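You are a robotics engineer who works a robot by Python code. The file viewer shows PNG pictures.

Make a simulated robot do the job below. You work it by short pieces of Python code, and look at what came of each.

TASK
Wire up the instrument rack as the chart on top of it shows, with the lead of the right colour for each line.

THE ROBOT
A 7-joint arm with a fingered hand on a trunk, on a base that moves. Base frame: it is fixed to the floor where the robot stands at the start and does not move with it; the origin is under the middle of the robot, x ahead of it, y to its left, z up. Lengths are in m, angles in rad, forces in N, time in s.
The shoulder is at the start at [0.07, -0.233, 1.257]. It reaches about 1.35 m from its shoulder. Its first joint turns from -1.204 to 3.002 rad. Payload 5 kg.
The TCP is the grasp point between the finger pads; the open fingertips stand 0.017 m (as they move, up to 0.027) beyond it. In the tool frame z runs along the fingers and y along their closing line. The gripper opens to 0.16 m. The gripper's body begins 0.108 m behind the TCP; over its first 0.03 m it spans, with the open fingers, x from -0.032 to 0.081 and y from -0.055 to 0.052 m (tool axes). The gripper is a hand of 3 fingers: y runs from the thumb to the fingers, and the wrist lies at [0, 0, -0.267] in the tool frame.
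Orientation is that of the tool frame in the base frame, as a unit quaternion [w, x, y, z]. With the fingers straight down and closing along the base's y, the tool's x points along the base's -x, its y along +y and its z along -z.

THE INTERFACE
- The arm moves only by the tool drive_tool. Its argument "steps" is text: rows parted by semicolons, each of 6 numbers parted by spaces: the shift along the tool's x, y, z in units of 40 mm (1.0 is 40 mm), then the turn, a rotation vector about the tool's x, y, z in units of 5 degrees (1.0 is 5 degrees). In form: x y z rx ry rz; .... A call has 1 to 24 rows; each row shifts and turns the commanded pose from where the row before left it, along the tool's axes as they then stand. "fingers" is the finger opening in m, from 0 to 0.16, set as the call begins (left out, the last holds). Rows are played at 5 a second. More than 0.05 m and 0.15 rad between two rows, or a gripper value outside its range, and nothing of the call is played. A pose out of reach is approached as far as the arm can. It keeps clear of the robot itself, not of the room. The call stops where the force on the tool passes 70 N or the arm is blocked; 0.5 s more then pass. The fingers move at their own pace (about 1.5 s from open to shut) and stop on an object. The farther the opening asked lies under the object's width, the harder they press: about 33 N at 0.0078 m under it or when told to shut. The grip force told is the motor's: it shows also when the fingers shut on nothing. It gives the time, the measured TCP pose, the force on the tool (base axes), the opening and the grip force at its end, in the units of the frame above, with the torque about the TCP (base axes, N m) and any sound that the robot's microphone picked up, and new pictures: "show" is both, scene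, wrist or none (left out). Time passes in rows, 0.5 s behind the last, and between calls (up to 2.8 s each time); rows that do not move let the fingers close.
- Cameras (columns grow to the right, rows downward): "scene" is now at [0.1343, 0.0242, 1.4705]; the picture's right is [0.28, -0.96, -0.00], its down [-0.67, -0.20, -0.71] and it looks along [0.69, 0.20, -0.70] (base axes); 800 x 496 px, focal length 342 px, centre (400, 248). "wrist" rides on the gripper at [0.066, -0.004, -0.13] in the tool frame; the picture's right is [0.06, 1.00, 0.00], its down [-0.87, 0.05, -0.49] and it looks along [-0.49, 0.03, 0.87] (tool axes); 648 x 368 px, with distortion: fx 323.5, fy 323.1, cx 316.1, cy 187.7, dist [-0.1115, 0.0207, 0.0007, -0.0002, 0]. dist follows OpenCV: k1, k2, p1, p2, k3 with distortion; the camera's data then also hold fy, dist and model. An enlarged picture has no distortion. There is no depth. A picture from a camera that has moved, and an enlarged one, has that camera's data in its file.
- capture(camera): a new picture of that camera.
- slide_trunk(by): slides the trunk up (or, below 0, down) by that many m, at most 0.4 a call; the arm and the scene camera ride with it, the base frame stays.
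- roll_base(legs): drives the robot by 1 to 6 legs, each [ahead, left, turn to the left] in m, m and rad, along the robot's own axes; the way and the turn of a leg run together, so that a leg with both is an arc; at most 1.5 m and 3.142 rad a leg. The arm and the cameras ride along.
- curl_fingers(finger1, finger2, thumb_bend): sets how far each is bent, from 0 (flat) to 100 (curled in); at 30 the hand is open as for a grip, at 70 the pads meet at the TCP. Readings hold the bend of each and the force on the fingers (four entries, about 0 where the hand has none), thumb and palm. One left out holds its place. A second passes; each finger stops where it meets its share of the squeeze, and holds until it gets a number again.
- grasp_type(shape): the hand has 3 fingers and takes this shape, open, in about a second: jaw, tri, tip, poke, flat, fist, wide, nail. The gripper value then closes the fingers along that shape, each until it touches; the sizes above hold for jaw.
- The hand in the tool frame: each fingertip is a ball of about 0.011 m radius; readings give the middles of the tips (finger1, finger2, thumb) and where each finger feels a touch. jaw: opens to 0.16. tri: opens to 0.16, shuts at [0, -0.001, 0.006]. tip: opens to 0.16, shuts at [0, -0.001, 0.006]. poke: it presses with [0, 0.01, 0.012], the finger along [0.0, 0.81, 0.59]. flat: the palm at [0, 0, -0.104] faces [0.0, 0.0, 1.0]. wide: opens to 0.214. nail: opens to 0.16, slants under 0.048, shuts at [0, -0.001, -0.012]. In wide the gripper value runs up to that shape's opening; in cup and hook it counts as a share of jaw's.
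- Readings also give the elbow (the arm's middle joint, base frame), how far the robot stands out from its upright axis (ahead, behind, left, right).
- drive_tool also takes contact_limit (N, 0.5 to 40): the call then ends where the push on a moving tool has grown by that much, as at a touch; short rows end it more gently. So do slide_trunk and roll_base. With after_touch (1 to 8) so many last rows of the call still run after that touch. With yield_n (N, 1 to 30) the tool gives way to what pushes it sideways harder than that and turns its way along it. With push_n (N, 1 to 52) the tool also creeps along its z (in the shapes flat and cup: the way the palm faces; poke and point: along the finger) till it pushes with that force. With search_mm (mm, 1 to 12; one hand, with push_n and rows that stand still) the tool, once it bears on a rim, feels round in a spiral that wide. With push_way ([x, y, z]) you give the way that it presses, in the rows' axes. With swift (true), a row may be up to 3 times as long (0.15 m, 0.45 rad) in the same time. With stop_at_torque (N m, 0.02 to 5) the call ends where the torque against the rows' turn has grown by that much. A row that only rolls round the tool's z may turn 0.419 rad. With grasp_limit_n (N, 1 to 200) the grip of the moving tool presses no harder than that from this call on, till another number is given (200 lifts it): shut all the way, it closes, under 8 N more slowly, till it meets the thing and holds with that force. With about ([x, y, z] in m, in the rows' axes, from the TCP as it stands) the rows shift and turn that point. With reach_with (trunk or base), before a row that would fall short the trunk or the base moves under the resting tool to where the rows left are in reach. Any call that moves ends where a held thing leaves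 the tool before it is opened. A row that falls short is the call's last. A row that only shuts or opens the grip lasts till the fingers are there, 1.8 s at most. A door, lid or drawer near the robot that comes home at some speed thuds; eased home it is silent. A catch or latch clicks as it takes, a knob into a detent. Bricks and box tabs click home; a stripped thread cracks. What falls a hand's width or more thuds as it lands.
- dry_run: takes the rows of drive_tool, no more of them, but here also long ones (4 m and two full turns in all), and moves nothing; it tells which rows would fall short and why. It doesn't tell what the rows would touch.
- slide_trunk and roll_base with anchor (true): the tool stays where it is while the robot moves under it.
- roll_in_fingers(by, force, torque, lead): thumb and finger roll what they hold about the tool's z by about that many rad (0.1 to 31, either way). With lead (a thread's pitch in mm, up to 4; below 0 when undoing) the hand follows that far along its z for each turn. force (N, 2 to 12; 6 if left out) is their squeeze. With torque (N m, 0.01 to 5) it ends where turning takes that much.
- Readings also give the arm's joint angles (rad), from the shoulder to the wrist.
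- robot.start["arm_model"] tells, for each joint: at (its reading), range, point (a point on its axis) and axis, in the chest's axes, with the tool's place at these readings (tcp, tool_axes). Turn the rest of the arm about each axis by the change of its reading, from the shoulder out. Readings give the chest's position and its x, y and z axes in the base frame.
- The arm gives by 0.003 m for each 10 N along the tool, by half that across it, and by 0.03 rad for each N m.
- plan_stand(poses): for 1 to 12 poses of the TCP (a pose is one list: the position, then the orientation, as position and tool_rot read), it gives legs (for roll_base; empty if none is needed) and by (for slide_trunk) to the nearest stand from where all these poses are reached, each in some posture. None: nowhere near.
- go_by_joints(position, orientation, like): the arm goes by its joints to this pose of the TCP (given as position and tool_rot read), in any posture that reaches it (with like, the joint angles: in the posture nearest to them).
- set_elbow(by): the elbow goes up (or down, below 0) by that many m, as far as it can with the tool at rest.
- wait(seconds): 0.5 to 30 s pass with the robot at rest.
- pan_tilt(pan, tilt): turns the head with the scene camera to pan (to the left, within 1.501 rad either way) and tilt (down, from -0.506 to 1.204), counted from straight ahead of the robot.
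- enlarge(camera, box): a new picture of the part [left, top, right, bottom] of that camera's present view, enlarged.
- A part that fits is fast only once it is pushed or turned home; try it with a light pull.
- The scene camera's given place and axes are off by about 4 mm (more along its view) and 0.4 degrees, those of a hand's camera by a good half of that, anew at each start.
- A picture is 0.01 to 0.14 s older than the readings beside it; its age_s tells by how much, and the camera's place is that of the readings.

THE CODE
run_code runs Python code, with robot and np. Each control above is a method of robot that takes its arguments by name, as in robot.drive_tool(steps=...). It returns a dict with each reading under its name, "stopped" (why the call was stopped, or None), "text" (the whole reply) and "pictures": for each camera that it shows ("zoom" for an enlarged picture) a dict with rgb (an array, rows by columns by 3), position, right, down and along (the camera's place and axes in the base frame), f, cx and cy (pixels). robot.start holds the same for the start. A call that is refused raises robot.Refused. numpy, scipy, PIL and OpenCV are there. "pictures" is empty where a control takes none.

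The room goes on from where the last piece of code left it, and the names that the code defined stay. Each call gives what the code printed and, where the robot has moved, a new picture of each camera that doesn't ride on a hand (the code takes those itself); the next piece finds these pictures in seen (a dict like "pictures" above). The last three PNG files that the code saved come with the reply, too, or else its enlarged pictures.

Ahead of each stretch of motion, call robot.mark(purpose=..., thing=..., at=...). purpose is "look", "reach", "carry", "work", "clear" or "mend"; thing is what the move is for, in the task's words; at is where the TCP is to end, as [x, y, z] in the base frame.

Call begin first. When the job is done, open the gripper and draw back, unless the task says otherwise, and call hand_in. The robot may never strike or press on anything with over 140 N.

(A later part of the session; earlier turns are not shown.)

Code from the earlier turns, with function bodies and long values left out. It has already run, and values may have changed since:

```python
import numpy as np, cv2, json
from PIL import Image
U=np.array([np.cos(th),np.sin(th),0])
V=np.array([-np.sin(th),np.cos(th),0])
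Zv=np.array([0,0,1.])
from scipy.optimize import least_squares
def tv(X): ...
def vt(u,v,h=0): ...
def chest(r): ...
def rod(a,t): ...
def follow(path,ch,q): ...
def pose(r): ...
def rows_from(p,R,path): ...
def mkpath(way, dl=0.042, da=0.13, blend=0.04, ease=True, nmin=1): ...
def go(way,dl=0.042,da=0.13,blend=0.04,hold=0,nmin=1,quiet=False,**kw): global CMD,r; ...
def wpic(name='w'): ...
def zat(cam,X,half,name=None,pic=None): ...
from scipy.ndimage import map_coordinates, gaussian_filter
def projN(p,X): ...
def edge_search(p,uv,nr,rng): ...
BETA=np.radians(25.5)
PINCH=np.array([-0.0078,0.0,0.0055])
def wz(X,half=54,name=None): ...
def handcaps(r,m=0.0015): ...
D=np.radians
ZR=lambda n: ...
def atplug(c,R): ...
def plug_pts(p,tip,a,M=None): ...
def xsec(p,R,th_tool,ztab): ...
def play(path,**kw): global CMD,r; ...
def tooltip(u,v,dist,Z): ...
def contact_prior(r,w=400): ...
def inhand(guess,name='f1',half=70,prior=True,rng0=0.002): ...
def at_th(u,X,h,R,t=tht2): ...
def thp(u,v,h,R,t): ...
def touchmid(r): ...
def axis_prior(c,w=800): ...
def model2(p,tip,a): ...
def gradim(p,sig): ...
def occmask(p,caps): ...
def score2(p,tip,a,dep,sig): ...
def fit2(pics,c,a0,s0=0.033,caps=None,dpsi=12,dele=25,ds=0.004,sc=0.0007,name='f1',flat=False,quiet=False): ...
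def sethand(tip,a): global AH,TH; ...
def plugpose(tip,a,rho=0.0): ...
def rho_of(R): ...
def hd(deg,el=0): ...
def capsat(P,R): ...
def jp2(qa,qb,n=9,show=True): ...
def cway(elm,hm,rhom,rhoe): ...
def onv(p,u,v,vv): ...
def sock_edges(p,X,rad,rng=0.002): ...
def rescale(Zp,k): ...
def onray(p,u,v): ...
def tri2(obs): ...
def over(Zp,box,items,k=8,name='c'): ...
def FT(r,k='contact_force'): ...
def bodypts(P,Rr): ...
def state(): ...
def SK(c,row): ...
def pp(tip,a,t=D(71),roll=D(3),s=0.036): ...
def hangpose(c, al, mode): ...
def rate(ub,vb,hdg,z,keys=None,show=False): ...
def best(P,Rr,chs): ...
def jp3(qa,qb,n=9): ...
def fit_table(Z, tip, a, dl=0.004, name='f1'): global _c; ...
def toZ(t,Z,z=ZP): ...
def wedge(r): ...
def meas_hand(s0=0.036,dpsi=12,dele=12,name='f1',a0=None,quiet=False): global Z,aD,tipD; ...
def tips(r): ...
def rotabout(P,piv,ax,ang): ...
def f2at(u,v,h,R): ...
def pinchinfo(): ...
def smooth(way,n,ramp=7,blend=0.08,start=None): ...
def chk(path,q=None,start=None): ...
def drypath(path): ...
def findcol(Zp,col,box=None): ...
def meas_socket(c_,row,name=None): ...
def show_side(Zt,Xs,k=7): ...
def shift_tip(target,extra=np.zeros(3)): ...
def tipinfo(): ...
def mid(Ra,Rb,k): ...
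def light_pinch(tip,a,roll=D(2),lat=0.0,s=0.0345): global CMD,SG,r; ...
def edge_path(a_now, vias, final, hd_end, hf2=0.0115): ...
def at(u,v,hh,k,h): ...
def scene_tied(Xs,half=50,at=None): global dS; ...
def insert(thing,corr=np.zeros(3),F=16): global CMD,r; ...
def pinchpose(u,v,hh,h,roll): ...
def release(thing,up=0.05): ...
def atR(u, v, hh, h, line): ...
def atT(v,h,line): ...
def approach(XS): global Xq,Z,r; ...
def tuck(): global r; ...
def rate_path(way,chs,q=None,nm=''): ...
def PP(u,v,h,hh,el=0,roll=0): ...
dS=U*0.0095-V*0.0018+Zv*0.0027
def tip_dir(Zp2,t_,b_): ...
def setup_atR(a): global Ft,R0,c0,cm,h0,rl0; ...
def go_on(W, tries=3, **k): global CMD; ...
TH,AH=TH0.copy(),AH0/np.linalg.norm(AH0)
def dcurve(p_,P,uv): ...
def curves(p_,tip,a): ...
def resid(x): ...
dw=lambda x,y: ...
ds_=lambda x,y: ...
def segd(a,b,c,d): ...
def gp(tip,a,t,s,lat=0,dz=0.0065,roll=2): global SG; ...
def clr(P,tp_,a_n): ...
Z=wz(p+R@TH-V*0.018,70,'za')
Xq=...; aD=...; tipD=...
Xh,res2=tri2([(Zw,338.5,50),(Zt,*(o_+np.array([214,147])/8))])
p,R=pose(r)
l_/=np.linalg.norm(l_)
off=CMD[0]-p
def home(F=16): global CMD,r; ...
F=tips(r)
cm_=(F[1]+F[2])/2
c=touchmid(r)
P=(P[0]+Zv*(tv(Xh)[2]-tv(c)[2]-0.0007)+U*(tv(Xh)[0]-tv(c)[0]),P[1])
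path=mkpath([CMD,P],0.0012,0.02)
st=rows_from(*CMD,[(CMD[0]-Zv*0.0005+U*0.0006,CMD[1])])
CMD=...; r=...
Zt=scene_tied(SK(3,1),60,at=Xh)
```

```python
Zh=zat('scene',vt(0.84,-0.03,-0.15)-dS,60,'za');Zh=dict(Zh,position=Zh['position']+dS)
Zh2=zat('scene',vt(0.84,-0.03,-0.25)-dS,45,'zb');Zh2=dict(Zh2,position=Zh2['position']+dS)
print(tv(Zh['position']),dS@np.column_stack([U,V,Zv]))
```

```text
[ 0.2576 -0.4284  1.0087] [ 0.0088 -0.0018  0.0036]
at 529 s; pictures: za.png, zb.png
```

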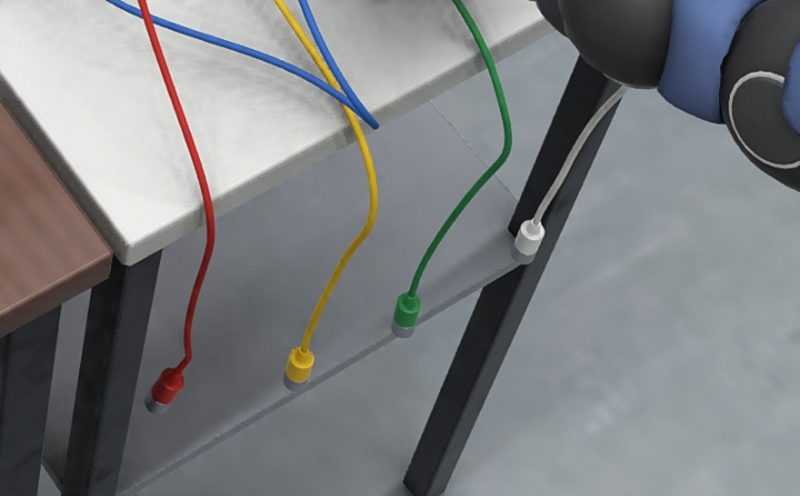

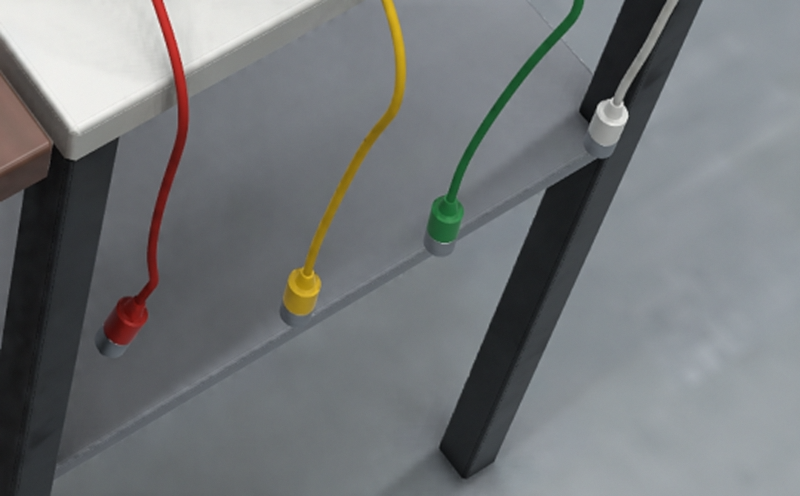

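```python
print('lower shelf',[tv(onv(Zh2,x,y,0.005)).round(3) for x,y in ((60,466),(590,155))])
for n,(x,y) in dict(red=(127,318),yel=(302,290),grn=(446,218),wht=(609,121)).items():print(n,[tv(onv(Zh2,x,y,v_)).round(3) for v_ in (-0.02,-0.035,-0.05)])
def hang(c,a=-Zv,phi=0,al=25):
    a=np.array(a,float);a/=np.linalg.norm(a);o_=-V*np.cos(D(phi))-U*np.sin(D(phi));o_=o_-(o_@a)*a;o_/=np.linalg.norm(o_)
    z=a*np.cos(D(al))-o_*np.sin(D(al));e1=o_*np.cos(D(al))+a*np.sin(D(al));n=np.cross(z,e1);x=e1*np.cos(BETA)-n*np.sin(BETA)
    R=np.column_stack([x,np.cross(z,x),z]);return c-R@PINCH,R
def zpose(P,hh,el,roll):
    # tool z by heading/elevation; roll 0: x up, -90: camera left
    z=hd(hh,el);up=Zv-(Zv@z)*z;up/=np.linalg.norm(up);x=rod(z,D(roll))@up;return np.array(P),np.column_stack([x,np.cross(z,x),z])
def zinfo(R):
    z=R[:,2];up=Zv-(Zv@z)*z;up/=np.linalg.norm(up);return np.degrees([np.arctan2(z@V,z@U),np.arcsin(z[2]),np.arctan2(np.cross(up,R[:,0])@z,up@R[:,0])]).round(1)
cY=onv(Zh2,302,290,-0.035)
for phi in (0,20,40):
    H=hang(cY-V*0.045+Zv*0.008,phi=phi);print(phi,zinfo(H[1]),zinfo(CMD[1]))
    zi=zinfo(H[1]);ro=zi[2] if zi[2]<0 else zi[2]-360
    way=[(CMD[0]-V*0.06+Zv*0.05,CMD[1]),zpose(vt(0.86,-0.07,0.11),86,-30,-35),zpose(vt(0.82,-0.14,-0.04),(86+zi[0])/2,-50,(ro-35)/2-25),(H[0]-V*0.02+Zv*0.05,H[1]),H]
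    path=mkpath([CMD]+way,0.04,0.12,0.04);print(len(path));chk(path);drypath(path)
```

```text
lower shelf [array([ 0.688,  0.005, -0.373]), array([ 1.014,  0.005, -0.377])]
red [array([ 0.685, -0.02 , -0.17 ]), array([ 0.67 , -0.035, -0.127]), array([ 0.654, -0.05 , -0.084])]
yel [array([ 0.791, -0.02 , -0.253]), array([ 0.771, -0.035, -0.207]), array([ 0.752, -0.05 , -0.161])]
grn [array([ 0.876, -0.02 , -0.269]), array([ 0.854, -0.035, -0.222]), array([ 0.831, -0.05 , -0.175])]
wht [array([ 0.974, -0.02 , -0.268]), array([ 0.948, -0.035, -0.221]), array([ 0.922, -0.05 , -0.174])]
0 [ 90.  -65.  154.5] [ 86.8 -23.4  -2.8]
35
  max err 0.0000 min marg 0.16 end q [ 0.16  1.05 -1.25  1.42 -0.01 -0.34 -0.63]
  dry: every row is in reach
20 [ 70.  -65.  154.5] [ 86.8 -23.4  -2.8]
32
  max err 0.0000 min marg 0.16 end q [ 0.16  1.02 -1.24  1.46 -0.   -0.56 -0.33]
  dry: every row is in reach
40 [ 50.  -65.  154.5] [ 86.8 -23.4  -2.8]
31
  max err 0.0000 min marg 0.16 end q [ 0.17  0.98 -1.21  1.47 -0.09 -0.75  0.01]
  dry: every row is in reach
at 529 s; pictures: scene
```

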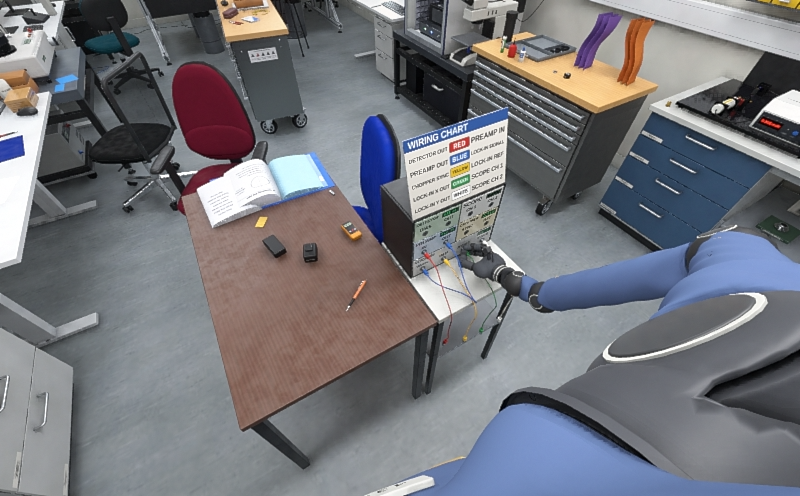

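```python
release('green plug in LOCK-IN X OUT',up=0.05)
cY=onv(Zh2,302,290,-0.02)
H=hang(cY-V*0.05+Zv*0.006,phi=10);zi=zinfo(H[1]);ro=zi[2]-360
way=[zpose(vt(0.87,-0.06,0.125),86,-30,-35),zpose(vt(0.83,-0.14,-0.03),(86+zi[0])/2,-50,(ro-35)/2-25),(H[0]-V*0.025+Zv*0.06,H[1]),H]
p1,m1=smooth(way,38,ramp=5,blend=0.04);print(m1);chk(p1)
if m1<1 and drypath(p1):
    robot.mark(purpose='reach',thing='free yellow plug',at=[float(x) for x in hang(cY,phi=10)[0]])
    play(p1[:19],fingers=0.036);play(p1[19:]+[p1[-1]]*2);w=wpic('w');print(tv(pose(r)[0]),CMD[0]-pose(r)[0])
```

```text
{'time': 531.9, 'stopped': None, 'position': [1.2535, -0.303, 0.8319], 'tool_rot': [-0.29, 0.688, 0.474, 0.467], 'contact_force': [-0.1, 0.2, 0.1], 'wrist_torque': [0.01, 0.0, 0.0], 'width': 0.0317, 'finger_force': 0.1, 'fingertips': [[0.0154, 0.0258, 0.0067], [-0.0154, 0.0256, 0.0071], [0.0001, -0.0268, 0.0048]], 'finger forces': [0.1, 0.1, 0.0, 0.0, 0.0, 0.0], 'joint angles': [0.318, 1.262, -1.41, 1.564, 0.716, -0.218, 2.862], 'robot x, y, heading': [0.3857, -0.6676, 1.177], 'trunk travel left (down, up)': [-0.929, 0.011]}
EXTRA {"joints allow a turn about the tool's z of": [0.175, -6.109]}
0.7402878818335896
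  max err 0.0000 min marg 0.17 end q [ 0.16  0.95 -1.23  1.26  0.   -0.35 -0.52]
  dry: every row is in reach
{'time': 536.0, 'stopped': None, 'position': [1.148, -0.489, 0.7597], 'tool_rot': [0.114, 0.052, 0.918, 0.376], 'contact_force': [0.6, 0.0, -0.1], 'wrist_torque': [-0.01, 0.0, 0.01], 'width': 0.0355, 'finger_force': 0.0, 'fingertips': [[0.0142, 0.0281, 0.0062], [-0.0155, 0.0275, 0.007], [-0.0004, -0.0295, 0.0051]], 'finger forces': [0.1, 0.0, 0.0, 0.0, 0.0, 0.1], 'joint angles': [0.257, 1.396, -1.606, 1.763, 0.613, -0.283, 1.098], 'robot x, y, heading': [0.3857, -0.6676, 1.177], 'trunk travel left (down, up)': [-0.929, 0.011]}
EXTRA {"joints allow a turn about the tool's z of": [1.92, -4.189]}
{'time': 540.3, 'stopped': None, 'position': [1.1101, -0.4375, 0.4935], 'tool_rot': [0.206, -0.658, 0.721, 0.066], 'contact_force': [0.0, 0.2, 0.1], 'wrist_torque': [0.01, -0.03, -0.01], 'width': 0.0355, 'finger_force': 0.2, 'fingertips': [[0.0142, 0.0281, 0.0062], [-0.0155, 0.0275, 0.007], [-0.0004, -0.0295, 0.0051]], 'finger forces': [0.1, 0.0, 0.0, 0.1, 0.1, 0.0], 'joint angles': [0.469, 0.965, -1.768, 1.265, 0.129, -0.365, -0.243], 'robot x, y, heading': [0.3857, -0.6676, 1.177], 'trunk travel left (down, up)': [-0.929, 0.011]}
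EXTRA {'mean force': [-0.09, -0.31, -0.02], "joints allow a turn about the tool's z of": [5.76, -3.142]}
[ 0.7905 -0.08   -0.246 ] [0.0022 0.0001 0.0005]
at 540 s; pictures: scene, w.png
```

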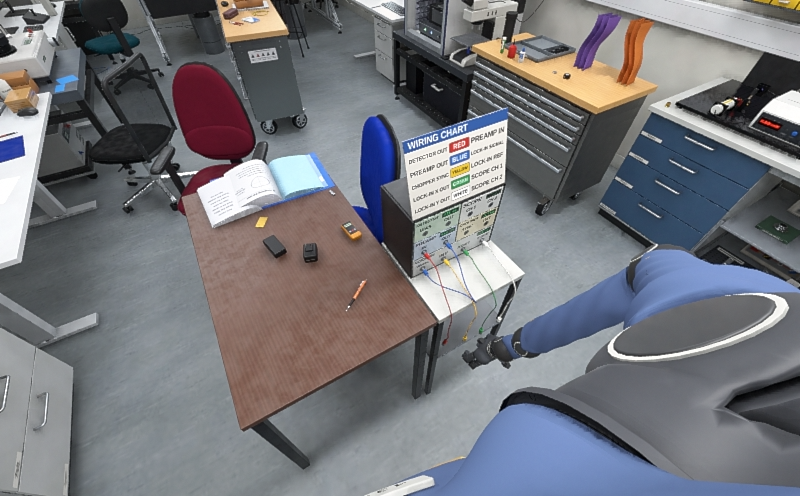

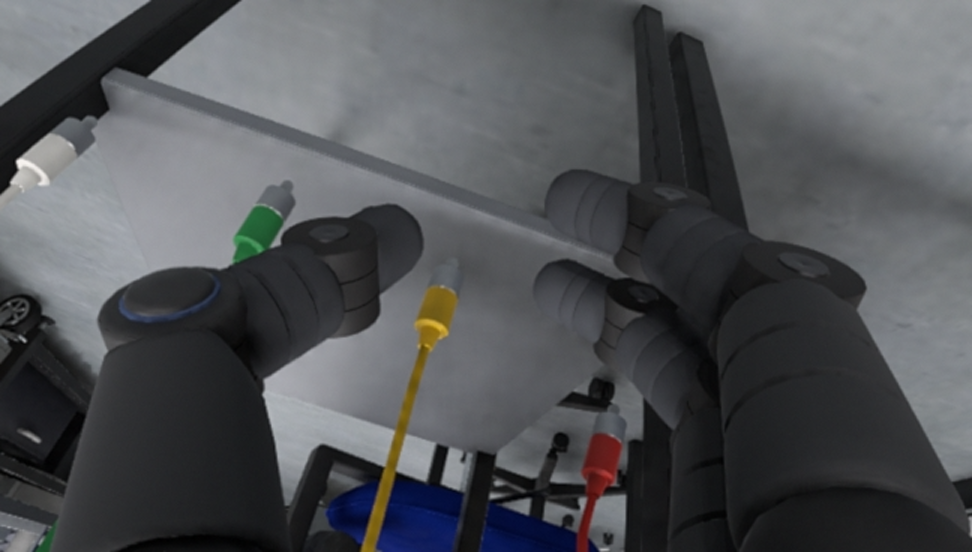

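```python
def fit3(pics,c,a0,s0=0.029,caps=None,dang=12,ds=0.003,sc=0.002,name='f1',quiet=False,wts=None):
    deps=[occmask(p,caps) for p in pics];a0=a0/np.linalg.norm(a0);wts=wts or [1]*len(pics)
    b2=np.cross(a0,U if abs(a0@U)<0.8 else V);b2/=np.linalg.norm(b2);b3=np.cross(a0,b2)
    def un(x):
        a=a0+b2*x[0]+b3*x[1];a/=np.linalg.norm(a);return c+a*x[2]+b2*x[3]+b3*x[4],a
    rs=np.random.RandomState(0);rngs=np.array([D(dang),D(dang),ds,2*sc,2*sc]);X=np.array([0,0,s0,0,0])+rs.uniform(-1,1,(1500,5))*rngs
    for it,sig in enumerate([6,4,3,2,1.5]):
        scs=np.array([sum(score2(p,*un(x),d,sig) for p,d in zip(pics,deps))-4*((x[3]/sc)**2+(x[4]/sc)**2) for x in X])
        el_=X[np.argsort(-scs)[:20]];X=np.vstack([el_,el_[rs.randint(0,20,400)]+rs.randn(400,5)*rngs*0.12*0.6**it])
    x=el_[0]
    for rm in [0.0006,0.0004,0.0003]:
        obs=[]
        for p,dep in zip(pics,deps):
            P,Tn=model2(p,*un(x));uv=projN(p,P);tg=projN(p,P+Tn*1e-4)-uv;tg/=np.linalg.norm(tg,axis=1)[:,None];nr=np.column_stack([-tg[:,1],tg[:,0]])
            q,ok,st=edge_search(p,uv,nr,max(1.5,rm*p['f']/np.linalg.norm(c-p['position'])))
            H,W=dep.shape;ok&=dep[np.clip(uv[:,1].astype(int),0,H-1),np.clip(uv[:,0].astype(int),0,W-1)]>(P-p['position'])@p['along'];obs.append((p,q,nr,ok))
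        def f(y):
            e=np.concatenate([((projN(p,model2(p,*un(y))[0])-q)*nr).sum(1)[ok]*w_ for (p,q,nr,ok),w_ in zip(obs,wts)]);e=np.sign(e)*np.sqrt(2*(np.sqrt(1+e*e)-1));return np.r_[e,y[3]/sc,y[4]/sc,y[0]*3,y[1]*3]
        s=least_squares(f,x,x_scale=[.02,.02,1e-3,1e-3,1e-3]);x=s.x
    tip,a=un(x)
    if not quiet:print('fit3 tip',tv(tip),'body',tv(tip-a*0.029),'a(u,v,z)',(a@np.column_stack([U,V,Zv])).round(3),'n',len(s.fun)-4,'res %.2f'%np.median(np.abs(s.fun[:-4])))
    if name:
        ims=[]
        for p,q,nr,ok in obs:
            m=projN(p,model2(p,tip,a)[0]);lo=m.min(0);hi=m.max(0);cx_=(lo+hi)/2;hw=max(hi-lo)*0.8;k=440/(2*hw);M=np.array([[k,0,220-k*(cx_[0]-0.5)],[0,k,220-k*(cx_[1]-0.5)]])
            im=cv2.warpAffine(p['rgb'],M,(440,440),flags=cv2.INTER_CUBIC);im=np.clip(im*1.4,0,255).astype(np.uint8)
            for w_,k_ in zip((m-cx_)*k+220,ok):cv2.circle(im,(int(w_[0]),int(w_[1])),1,(0,255,255) if k_ else (255,0,255),-1)
            ims.append(im)
        Image.fromarray(np.hstack(ims)).save(name+'.png')
    return tip,a
def colnear(Zp,col,X,rad=0.03):
    uv=projN(Zp,X)[0];rr=rad*Zp['f']/np.linalg.norm(X-Zp['position']);im=Zp['rgb'];yy,xx=np.mgrid[:im.shape[0],:im.shape[1]]
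    hsv=cv2.cvtColor(cv2.GaussianBlur(im,(0,0),1.2),cv2.COLOR_RGB2HSV);H_,S_,V_=[hsv[...,i].astype(int) for i in range(3)]
    m={'y':(H_>15)&(H_<32)&(S_>130)&(V_>50),'g':(H_>55)&(H_<85)&(S_>110)&(V_>30),'r':((H_<6)|(H_>172))&(S_>140)&(V_>50),'w':(S_<40)&(V_>150)}[col]&(np.hypot(xx-uv[0],yy-uv[1])<rr)
    d=gaussian_filter(cv2.distanceTransform(m.astype(np.uint8),cv2.DIST_L2,5),1.0);k_=d>0.85*d.max();return xx[k_].mean()+0.5,yy[k_].mean()+0.5
def sz(X,half=40):
    Zs=zat('scene',X-dS,half);return dict(Zs,position=Zs['position']+dS)
for i in range(3):
    Zw=wz(cY,60);Zt=sz(cY,40);X,res=tri2([(Zw,*colnear(Zw,'y',cY)),(Zt,*colnear(Zt,'y',cY))]);print(tv(X),np.round(res,2))
tipY,aY=fit3([Zw,Zt],X,-Zv,s0=0.03,caps=handcaps(r,-0.001),dang=15,ds=0.004,sc=0.002)
tipY1,aY1=fit3([Zw],X,-Zv,s0=0.03,caps=handcaps(r,-0.001),dang=15,ds=0.004,sc=0.003,name='f2')
```

```text
[ 0.7945 -0.0166 -0.2623] [0.06 0.06]
[ 0.7945 -0.0166 -0.2624] [0.1 0.1]
[ 0.7945 -0.0166 -0.2624] [0.09 0.09]
fit3 tip [ 0.7943 -0.0172 -0.2917] body [ 0.7946 -0.017  -0.2627] a(u,v,z) [-0.011 -0.008 -1.   ] n 101 res 0.35
fit3 tip [ 0.7942 -0.0161 -0.2927] body [ 0.7946 -0.0156 -0.2637] a(u,v,z) [-0.01  -0.018 -1.   ] n 46 res 0.08
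at 540 s; pictures: f1.png, f2.png
```

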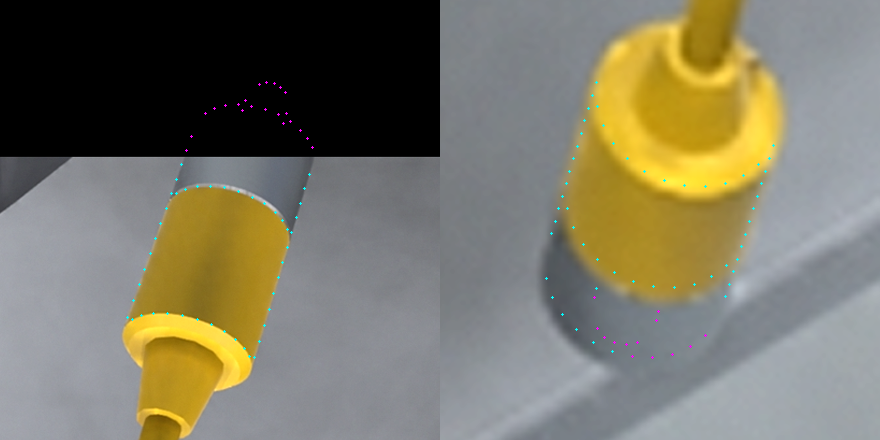

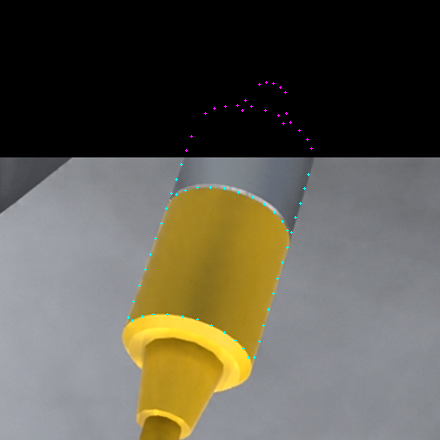

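```python
HANG={}
for n,col,X0 in (('red','r',vt(0.70,-0.015,-0.19)),('green','g',vt(0.882,-0.016,-0.27)),('white','w',vt(0.974,-0.018,-0.27))):
    try:
        Zw=wz(X0,70);Zt=sz(X0,40);X,res=tri2([(Zw,*colnear(Zw,col,X0,0.022)),(Zt,*colnear(Zt,col,X0,0.022))]);print(n,tv(X),np.round(res,2));HANG[n]=X
    except Exception as e:print(n,e)
tipY=(tipY+tipY1)/2;aY=(aY+aY1)/np.linalg.norm(aY+aY1)
H=hang(tipY-aY*0.0325,aY,phi=10);off=CMD[0]-pose(r)[0]
go([(H[0]+off-V*0.015,H[1]),(H[0]+off,H[1])],dl=0.014,blend=0.008,hold=2,fingers=0.024,quiet=True)
def hangcheck(tip,a):
    p,R=pose(r);F=tips(r);cm_=(F[1]+F[2])/2;l_=F[1]-F[2];l_/=np.linalg.norm(l_);e_=np.cross(a,l_);e_/=np.linalg.norm(e_);d=cm_-tip
    print('pinch mid: s %.1f along-line %.1f across %.1f | tip dist %.1f'%(-d@a*1e3,(d-(d@a)*a)@l_*1e3,d@e_*1e3,np.linalg.norm(F[1]-F[2])*1e3));return cm_
Zw=wz(tipY-aY*0.024,66);tipY,aY=fit3([Zw],tipY-aY*0.029,aY,caps=handcaps(r,-0.001),dang=6,ds=0.003,sc=0.002);cm_=hangcheck(tipY,aY);w=wpic('w')
```

```text
red [ 0.7035 -0.0055 -0.1941] [10.4 10.4]
green [ 0.8754 -0.0194 -0.27  ] [0.93 0.93]
white [ 0.9772 -0.018  -0.2707] [2.71 2.71]
fit3 tip [ 0.7934 -0.0159 -0.2924] body [ 0.7938 -0.0154 -0.2634] a(u,v,z) [-0.015 -0.017 -1.   ] n 51 res 0.21
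pinch mid: s 31.1 along-line -1.6 across -1.4 | tip dist 48.0
at 542 s; pictures: scene, f1.png, w.png
```

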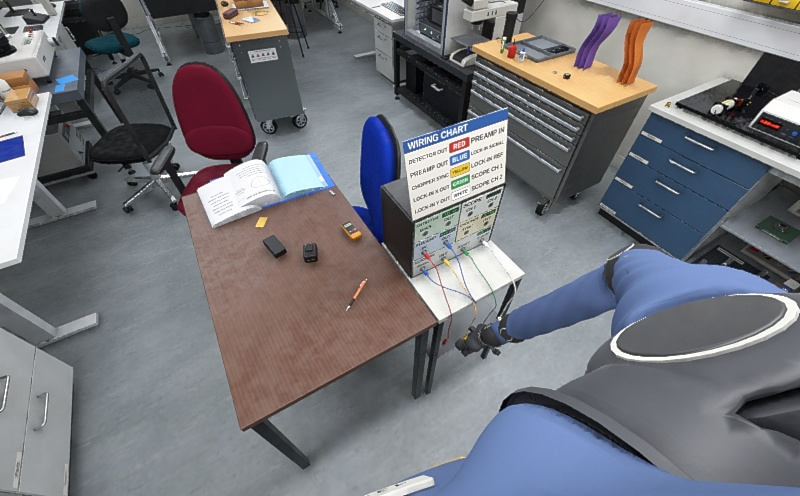

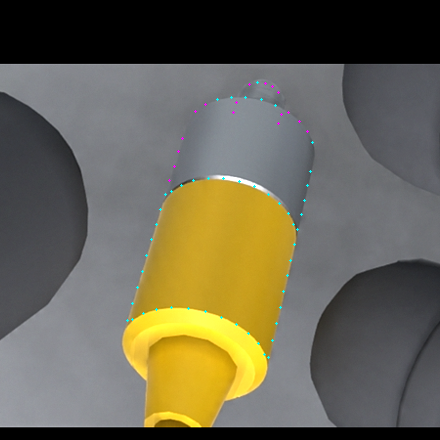

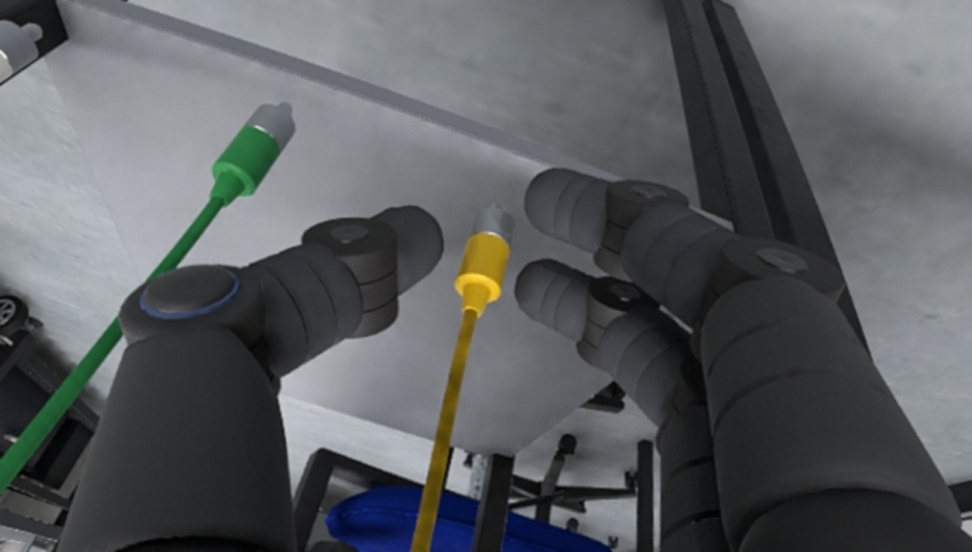

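```python
def airpinch(tip,a,s=0.033):
    global r,CMD
    F=tips(r);d=tip-a*s-(F[1]+F[2])/2
    if np.linalg.norm(d)>0.0009:go([(CMD[0]+d,CMD[1])],hold=1,quiet=True,fingers=0.018)
    hangcheck(tip,a)
    r=robot.curl_fingers(finger2=70,thumb_bend=70);pinchinfo()
    if 'touch' in r and r['touch'][1] and r['touch'][2] and wedge(r)[0]<11:
        r=robot.curl_fingers(finger2=80,thumb_bend=76);pinchinfo();return True
    return False
def meas3(a0=None,s0=0.033,extra=[],dang=8,name='f1'):
    global Z,tipD,aD
    p,R=pose(r);c=touchmid(r);a0=R@AH if a0 is None else a0
    Z=wz(c+a0*0.014,70);tipD,aD=fit3([Z]+extra,c,a0,s0=s0,caps=handcaps(r,-0.002),dang=dang,ds=0.003,sc=0.001,name=name);sethand(tipD,aD)
    F=np.array(r['fingertips']);print('s %.1f'%((tipD-c)@aD*1e3),'half wedge %.0f'%wedge(r)[0],'nail s %.1f'%((TH-(F[0]+[0.0055,-0.002,0.012]))@AH*1e3))
if airpinch(tipY,aY):meas3(aY)
w=wpic('w')
```

```text
pinch mid: s 35.3 along-line -0.4 across -0.7 | tip dist 38.4
bend [65.0, 67.0, 69.0] f2 [ 0.7781 -0.011  -0.261 ] th [ 0.8068 -0.02   -0.2582] forces [0.0, 13.0, 0.0, 0.0, 13.1, 0.0] [0.9 0.2 0. ]
  touches [None, array([ 0.7865, -0.0124, -0.2599]), array([ 0.7983, -0.0173, -0.2592])]
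  wedge 4  touch dist 0.0128 tip dist 0.0303
bend [65.0, 65.0, 71.0] f2 [ 0.7735 -0.0118 -0.2616] th [ 0.8006 -0.0228 -0.2554] forces [0.0, 15.5, 0.1, 0.0, 15.6, 0.0] [ 1.  -0.1  0.4]
  touches [None, array([ 0.7811, -0.0137, -0.2598]), array([ 0.794 , -0.0191, -0.2597])]
  wedge 11  touch dist 0.0139 tip dist 0.0299
fit3 tip [ 0.7941 -0.0189 -0.2911] body [ 0.7884 -0.0171 -0.2627] a(u,v,z) [ 0.194 -0.06  -0.979] n 26 res 0.85
in hand mm [ 8.0097  5.9936 33.9746] [ 0.4761 -0.0064  0.8794] angle to z 28.4
s 32.1 half wedge 11 nail s 8.4
at 545 s; pictures: scene, f1.png, w.png
```

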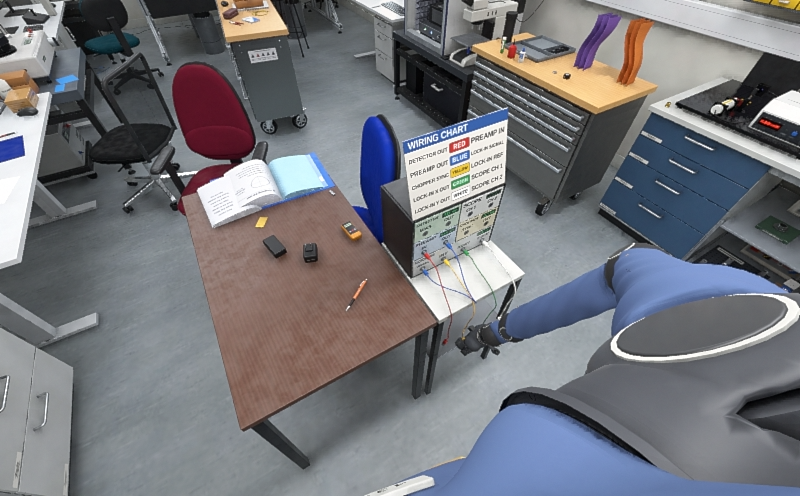

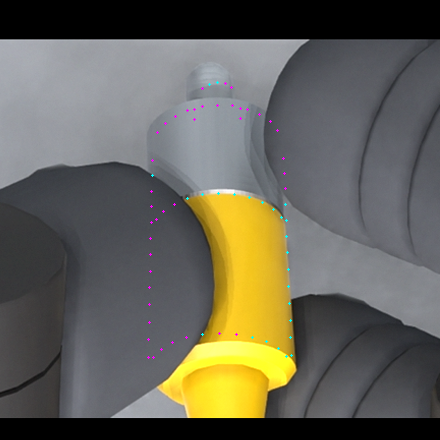

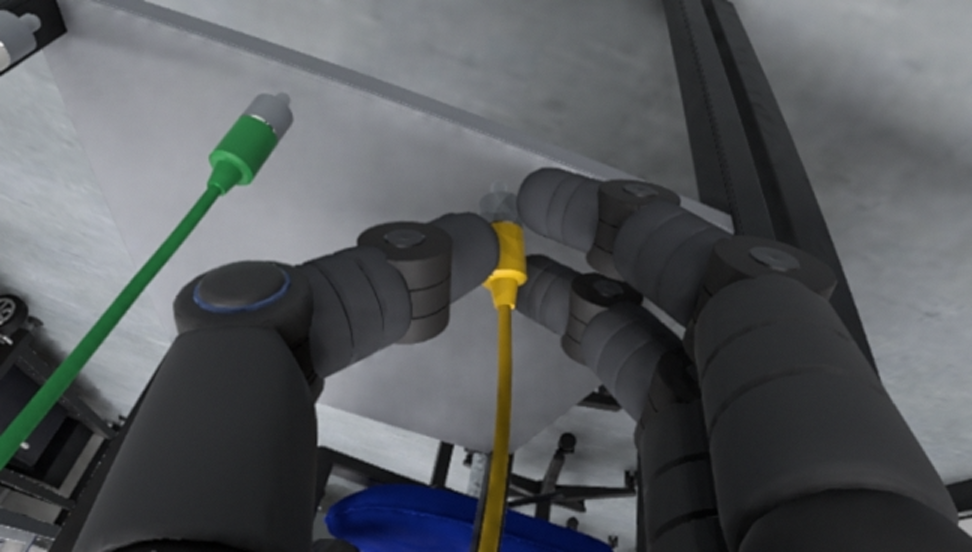

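```python
meas3(aD,dang=14)
def uppath(c,row,u_mid,n=40):
    p,R=pose(r);zi=zinfo(R);ro=zi[2]-360 if zi[2]>0 else zi[2];S=SK(c,row);t=tv(p)
    E1=plugpose(S-V*0.13+Zv*0.02,hd(92,2),D(-8));E2=plugpose(S-V*0.05+Zv*0.002,hd(90,0),0)
    way=[zpose(vt(t[0]+0.3*(u_mid-t[0]),-0.10,t[2]+0.07),(zi[0]+95)/2,-58,ro+22),zpose(vt(u_mid,-0.135,-0.03),104,-43,-118),zpose(vt(u_mid+0.5*(tv(S)[0]-u_mid),-0.09,0.10+0.3*(tv(S)[2]-0.124)),102,-32,-58),E1,E2]
    return smooth(way,n,ramp=6,blend=0.05)
p1,m1=uppath(2,1,0.84);print(m1,zinfo(p1[-1][1]));chk(p1);drypath(p1)
print(np.array([np.r_[tv(P+Rr@TH),zinfo(Rr)] for P,Rr in p1[::4]]).round(2))
```

```text
fit3 tip [ 0.7994 -0.0247 -0.2885] body [ 0.7887 -0.0178 -0.2624] a(u,v,z) [ 0.367 -0.239 -0.899] n 29 res 0.95
in hand mm [13.6807  1.8076 29.5671] [ 0.6525 -0.1446  0.7439] angle to z 41.9
s 32.2 half wedge 11 nail s 6.5
0.7448283359506981 [ 90.  -41.9  12.5]
  max err 0.0000 min marg 0.00 end q [-0.31  0.72  0.3   1.7  -0.63 -0.4   2.61]
  dry: every row is in reach
[[   0.8    -0.03   -0.29   81.4   -65.6   156.5 ]
 [   0.81   -0.08   -0.24   87.3   -60.3   173.  ]
 [   0.81   -0.11   -0.16   98.    -53.7  -154.6 ]
 [   0.82   -0.12   -0.08  103.6   -45.8  -126.2 ]
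 [   0.83   -0.1    -0.01  105.    -39.9  -100.4 ]
 [   0.84   -0.08    0.05  104.1   -35.1   -75.8 ]
 [   0.85   -0.05    0.1   100.2   -32.    -52.7 ]
 [   0.86   -0.01    0.12   93.5   -33.5   -31.5 ]
 [   0.88    0.03    0.14   87.6   -36.9    -9.9 ]
 [   0.89    0.1     0.13   88.2   -41.2     8.9 ]]
at 545 s; pictures: scene, f1.png
```

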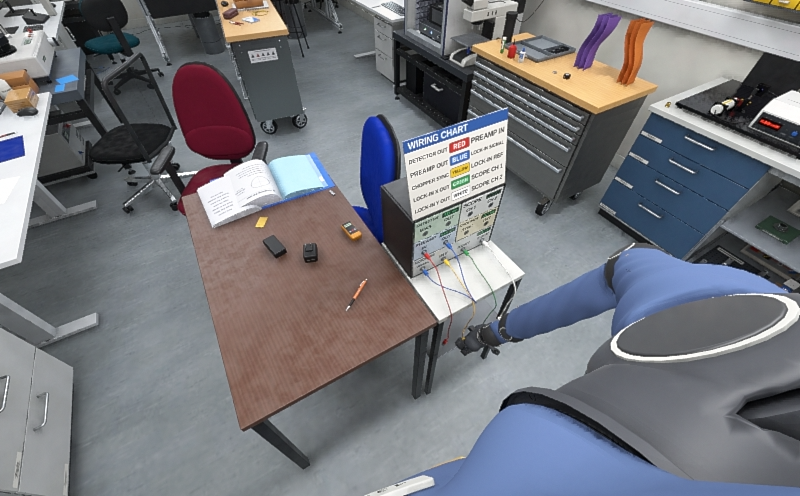

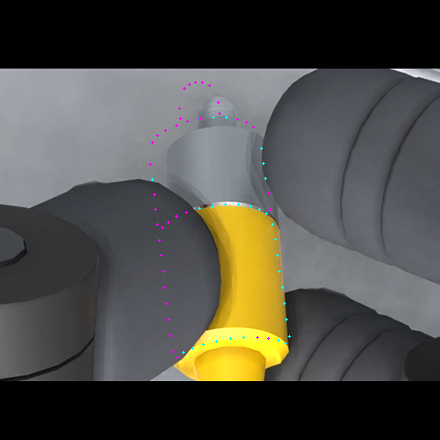

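```python
TH=np.array([0.009,0.006,0.034]);AH=np.array([0.48,0.0,0.877]);AH/=np.linalg.norm(AH)
p1,m1=uppath(2,1,0.84);print(m1,zinfo(p1[-1][1]));out=follow(p1,chest(r),np.array(r['joint angles']));print(np.array([q for q,e in out])[::3].round(2));drypath(p1)
```

```text
0.6973347375442511 [ 90.  -28.7   0. ]
[[ 0.48  0.91 -1.68  1.16  0.02 -0.3  -0.24]
 [ 0.34  0.99 -1.51  1.27  0.09 -0.3  -0.25]
 [ 0.16  1.11 -1.37  1.42  0.24 -0.25 -0.09]
 [ 0.05  1.2  -1.27  1.5   0.29 -0.13  0.17]
 [-0.05  1.27 -1.2   1.56  0.4  -0.03  0.46]
 [-0.13  1.33 -1.16  1.61  0.51  0.03  0.77]
 [-0.15  1.37 -1.14  1.64  0.56  0.06  1.1 ]
 [-0.17  1.41 -1.12  1.68  0.62  0.06  1.42]
 [-0.18  1.45 -1.12  1.72  0.69  0.04  1.74]
 [-0.17  1.44 -1.09  1.73  0.72 -0.01  2.04]
 [-0.16  1.42 -1.04  1.74  0.71 -0.09  2.32]
 [-0.17  1.41 -0.96  1.76  0.68 -0.18  2.6 ]
 [-0.17  1.33 -0.77  1.71  0.46 -0.19  2.78]
 [-0.28  1.23 -0.51  1.68  0.29 -0.15  2.76]]
  dry: every row is in reach
at 545 s; pictures: scene
```

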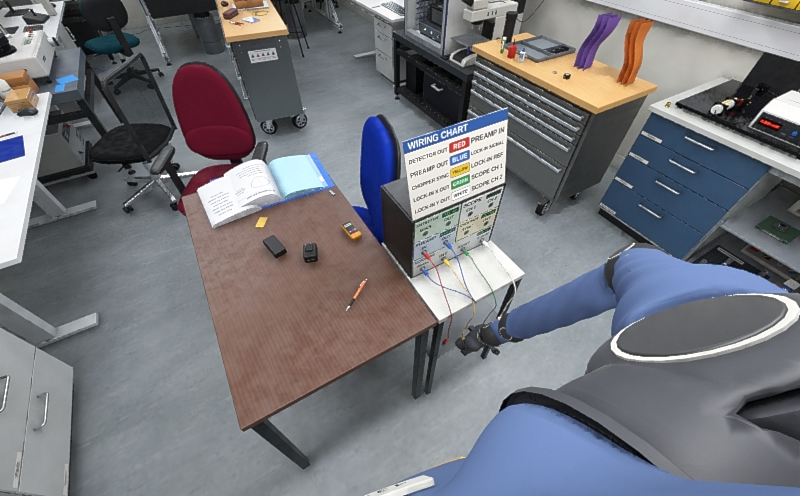

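```python
def uppath(c,row,u_mid,n=40,rho=-12):
    p,R=pose(r);zi=zinfo(R);ro=zi[2]-360 if zi[2]>0 else zi[2];S=SK(c,row);t=tv(p)
    E1=plugpose(S-V*0.13+Zv*0.02,hd(92,2),D(rho-10));E2=plugpose(S-V*0.05+Zv*0.002,hd(90,0),D(rho))
    way=[zpose(vt(t[0]+0.3*(u_mid-t[0]),-0.10,t[2]+0.07),(zi[0]+95)/2,-58,ro+22),zpose(vt(u_mid,-0.135,-0.03),104,-43,-118),zpose(vt(u_mid+0.5*(tv(S)[0]-u_mid),-0.09,0.10+0.3*(tv(S)[2]-0.124)),102,-32,-62),E1,E2]
    return smooth(way,n,ramp=6,blend=0.05)
p1,m1=uppath(2,1,0.84)
robot.mark(purpose='carry',thing='yellow plug to CHOPPER SYNC',at=[float(x) for x in p1[-1][0]])
play(p1[:20]);print(FT(r))
if not r['stopped'] and r['finger forces'][1]>8 and np.linalg.norm(r['contact_force'])<4:
    play(p1[20:]+[p1[-1]]*2);tipinfo()
w=wpic('w');Zs=zat('scene',vt(0.85,0.05,0.05),90,'zs')
```

```text
{'time': 549.7, 'stopped': None, 'position': [1.1513, -0.4929, 0.7643], 'tool_rot': [0.031, 0.019, 0.898, 0.438], 'contact_force': [0.2, 0.1, -0.5], 'wrist_torque': [-0.05, 0.02, 0.0], 'width': 0.0157, 'finger_force': 15.2, 'fingertips': [[0.0158, 0.02, 0.0053], [-0.0151, 0.0191, 0.0087], [-0.0001, -0.0071, 0.0026]], 'finger forces': [0.0, 15.2, 0.0, 0.0, 15.3, 0.0], 'joint angles': [0.162, 1.395, -1.527, 1.641, 0.658, 0.044, 1.169], 'robot x, y, heading': [0.3857, -0.6676, 1.177], 'trunk travel left (down, up)': [-0.929, 0.011]}
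EXTRA {'touch': [None, [-0.0121, 0.012, 0.0067], [-0.004, 0.0002, 0.0051]], "joints allow a turn about the tool's z of": [1.745, -4.189]}
[ 0.2  0.2 -0.5]
{'time': 554.3, 'stopped': None, 'position': [1.2542, -0.3038, 0.871], 'tool_rot': [-0.217, 0.672, 0.531, 0.468], 'contact_force': [0.3, -0.1, 0.0], 'wrist_torque': [0.01, 0.03, -0.03], 'width': 0.0157, 'finger_force': 15.3, 'fingertips': [[0.0158, 0.02, 0.0053], [-0.0151, 0.0191, 0.0087], [0.0002, -0.0049, 0.0014]], 'finger forces': [0.0, 15.3, 0.0, 0.0, 15.1, 0.0], 'joint angles': [0.271, 1.34, -1.283, 1.702, 0.572, -0.337, 2.691], 'robot x, y, heading': [0.3857, -0.6676, 1.177], 'trunk travel left (down, up)': [-0.929, 0.011]}
EXTRA {'mean force': [0.28, 0.01, -0.31], 'touch': [None, [-0.0125, 0.0119, 0.0076], [-0.0043, 0.0003, 0.0052]], "joints allow a turn about the tool's z of": [0.349, -5.76]}
tip [0.8855 0.1302 0.1246] F [0.3 0.  0. ] ff [0.0, 15.3, 0.0, 0.0, 15.1, 0.0]  None 1.177
at 554 s; pictures: scene, w.png, zs.png
```

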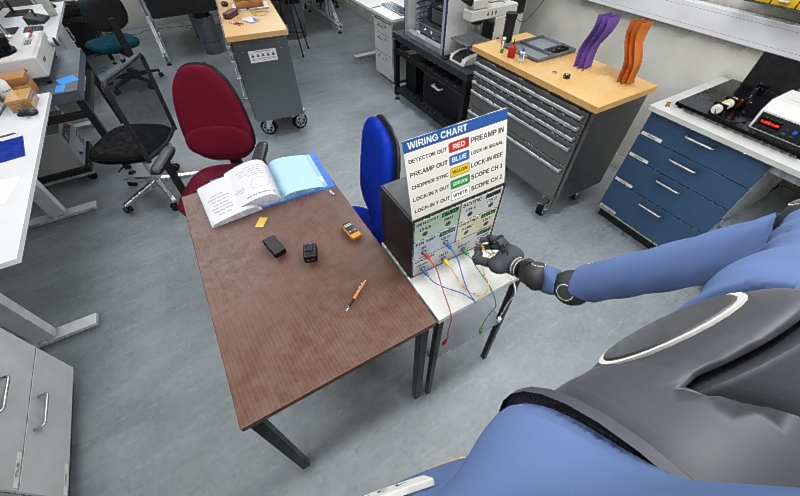

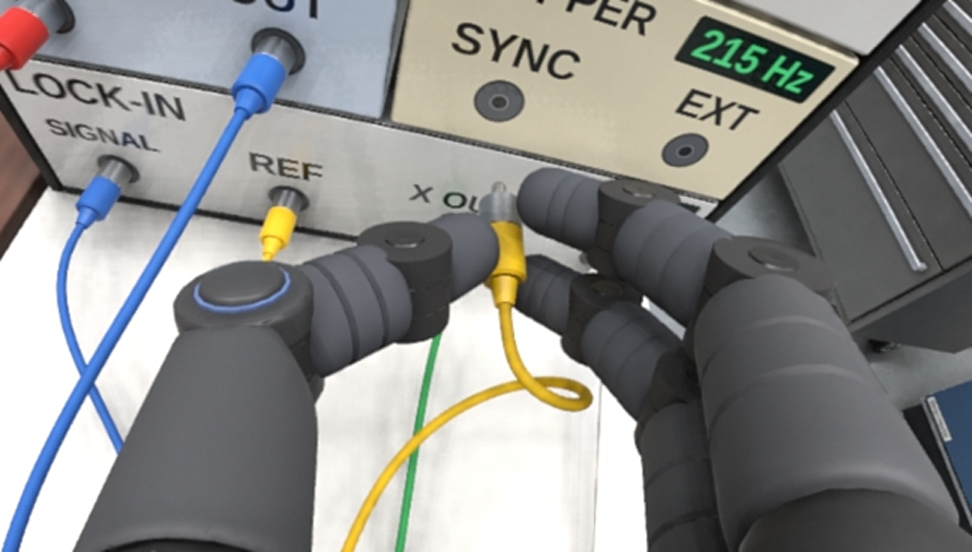

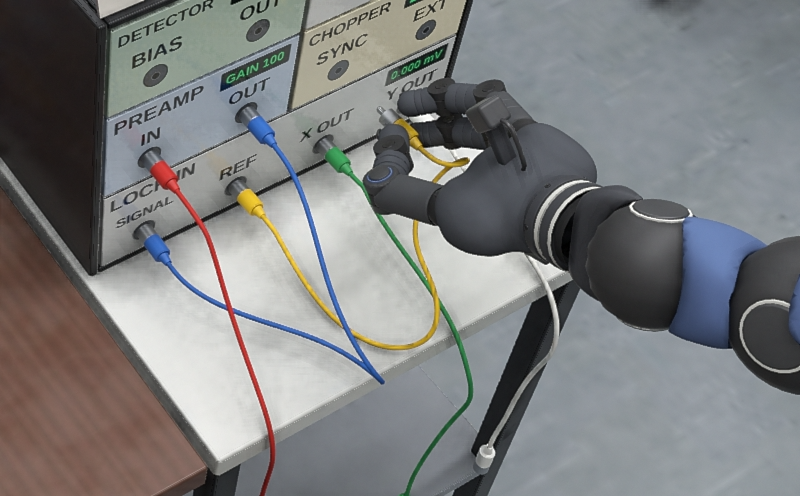

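```python
XS=meas_socket(2,1)
def meas2(Xs,s0=0.032,dang=8,half=60,sc=0.0015):
    global Z,Zt,tipD,aD
    p,R=pose(r);c=touchmid(r)
    Zt=scene_tied(Xs,half,at=(Xs+c)/2);Z=wz(c+R@AH*0.016,70)
    tipD,aD=fit3([Z,Zt],c,R@AH,s0=s0,caps=handcaps(r,-0.002),dang=dang,ds=0.004,sc=sc);sethand(tipD,aD)
    F=np.array(r['fingertips']);print('head %.1f el %.1f'%(np.degrees(np.arctan2(aD@V,aD@U)),np.degrees(np.arcsin(aD[2]))),'s %.1f'%((tipD-c)@aD*1e3),'half wedge %.0f'%wedge(r)[0],'nail s %.1f'%((TH-(F[0]+[0.0055,-0.002,0.012]))@AH*1e3),'socket-tip',((tv(Xs)-tv(tipD))*1e3).round(1))
meas2(XS)
```

```text
socket (2, 1) [0.886  0.181  0.1225] rad 0.01039 n 48 vs grid mm [-0.  -0.  -1.3]
scene tie [ 0.2 -0.1 -1.5] 0.01063 47
fit3 tip [0.8843 0.1302 0.127 ] body [0.8863 0.1013 0.1253] a(u,v,z) [-0.068  0.996  0.06 ] n 92 res 0.45
in hand mm [11.3243  5.3779 32.7882] [ 0.5389 -0.05    0.8409] angle to z 32.8
head 93.9 el 3.4 s 32.9 half wedge 14 nail s 8.3 socket-tip [ 1.6 50.8 -4.6]
at 554 s; pictures: zs.png, f1.png
```

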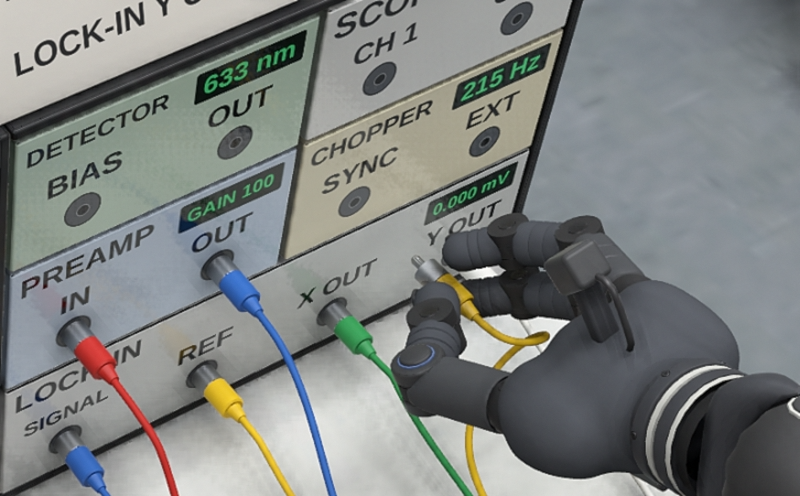

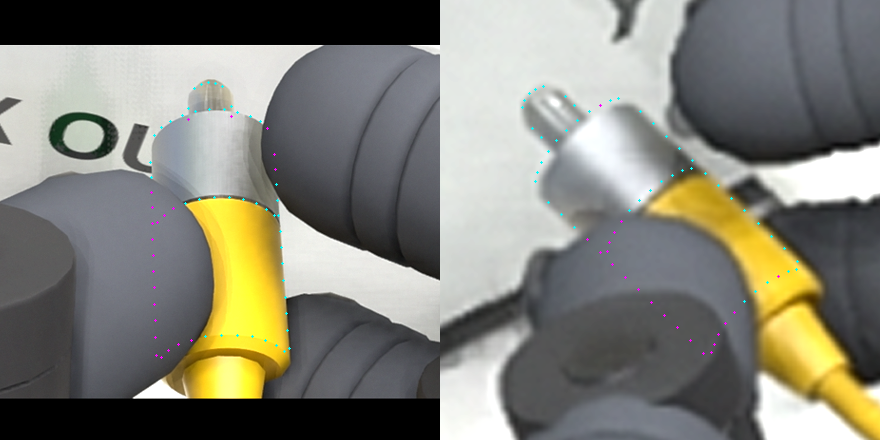

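```python
def near(XS,el=1.0,gap=0.012):
    global Xq,Zw
    p,R=pose(r);off=CMD[0]-p;dR=CMD[1]@R.T
    P1=plugpose(XS-V*gap,hd(90,el),rho_of(R));P1=(P1[0]+off,dR@P1[1])
    if not drypath([P1,(P1[0]+V*0.025,P1[1])]):return
    go([(P1[0]-V*0.014,P1[1]),P1],dl=0.013,da=0.06,blend=0.008,hold=2,quiet=True);tipinfo()
    Zw=wz(XS-V*0.006,70,'za');Xq,rad,n,res=sock_edges(Zw,XS,0.0104,0.004);print('socket now',tv(Xq),rad,n)
    meas2(Xq,s0=(TH-pose(r)[1].T@(touchmid(r)-pose(r)[0]))@AH,dang=5,half=50)
near(XS)
```

```text
dry: every row is in reach
tip [0.8846 0.168  0.1233] F [ 0.4 -0.5 -1.3] ff [0.1, 15.2, 0.0, 0.1, 15.2, 0.1]  None 1.177
socket now [0.8858 0.181  0.1244] 0.010265543249480322 48
scene tie [ 0.1 -0.   1.7] 0.01071 43
fit3 tip [0.8852 0.1672 0.1268] body [0.8853 0.1383 0.1249] a(u,v,z) [-0.006  0.998  0.066] n 91 res 0.54
in hand mm [13.7536  6.6773 30.4103] [ 0.5759 -0.0435  0.8164] angle to z 35.3
head 90.4 el 3.8 s 32.2 half wedge 10 nail s 6.8 socket-tip [ 0.6 13.8 -2.4]
at 556 s; pictures: scene, za.png, zs.png, f1.png
```

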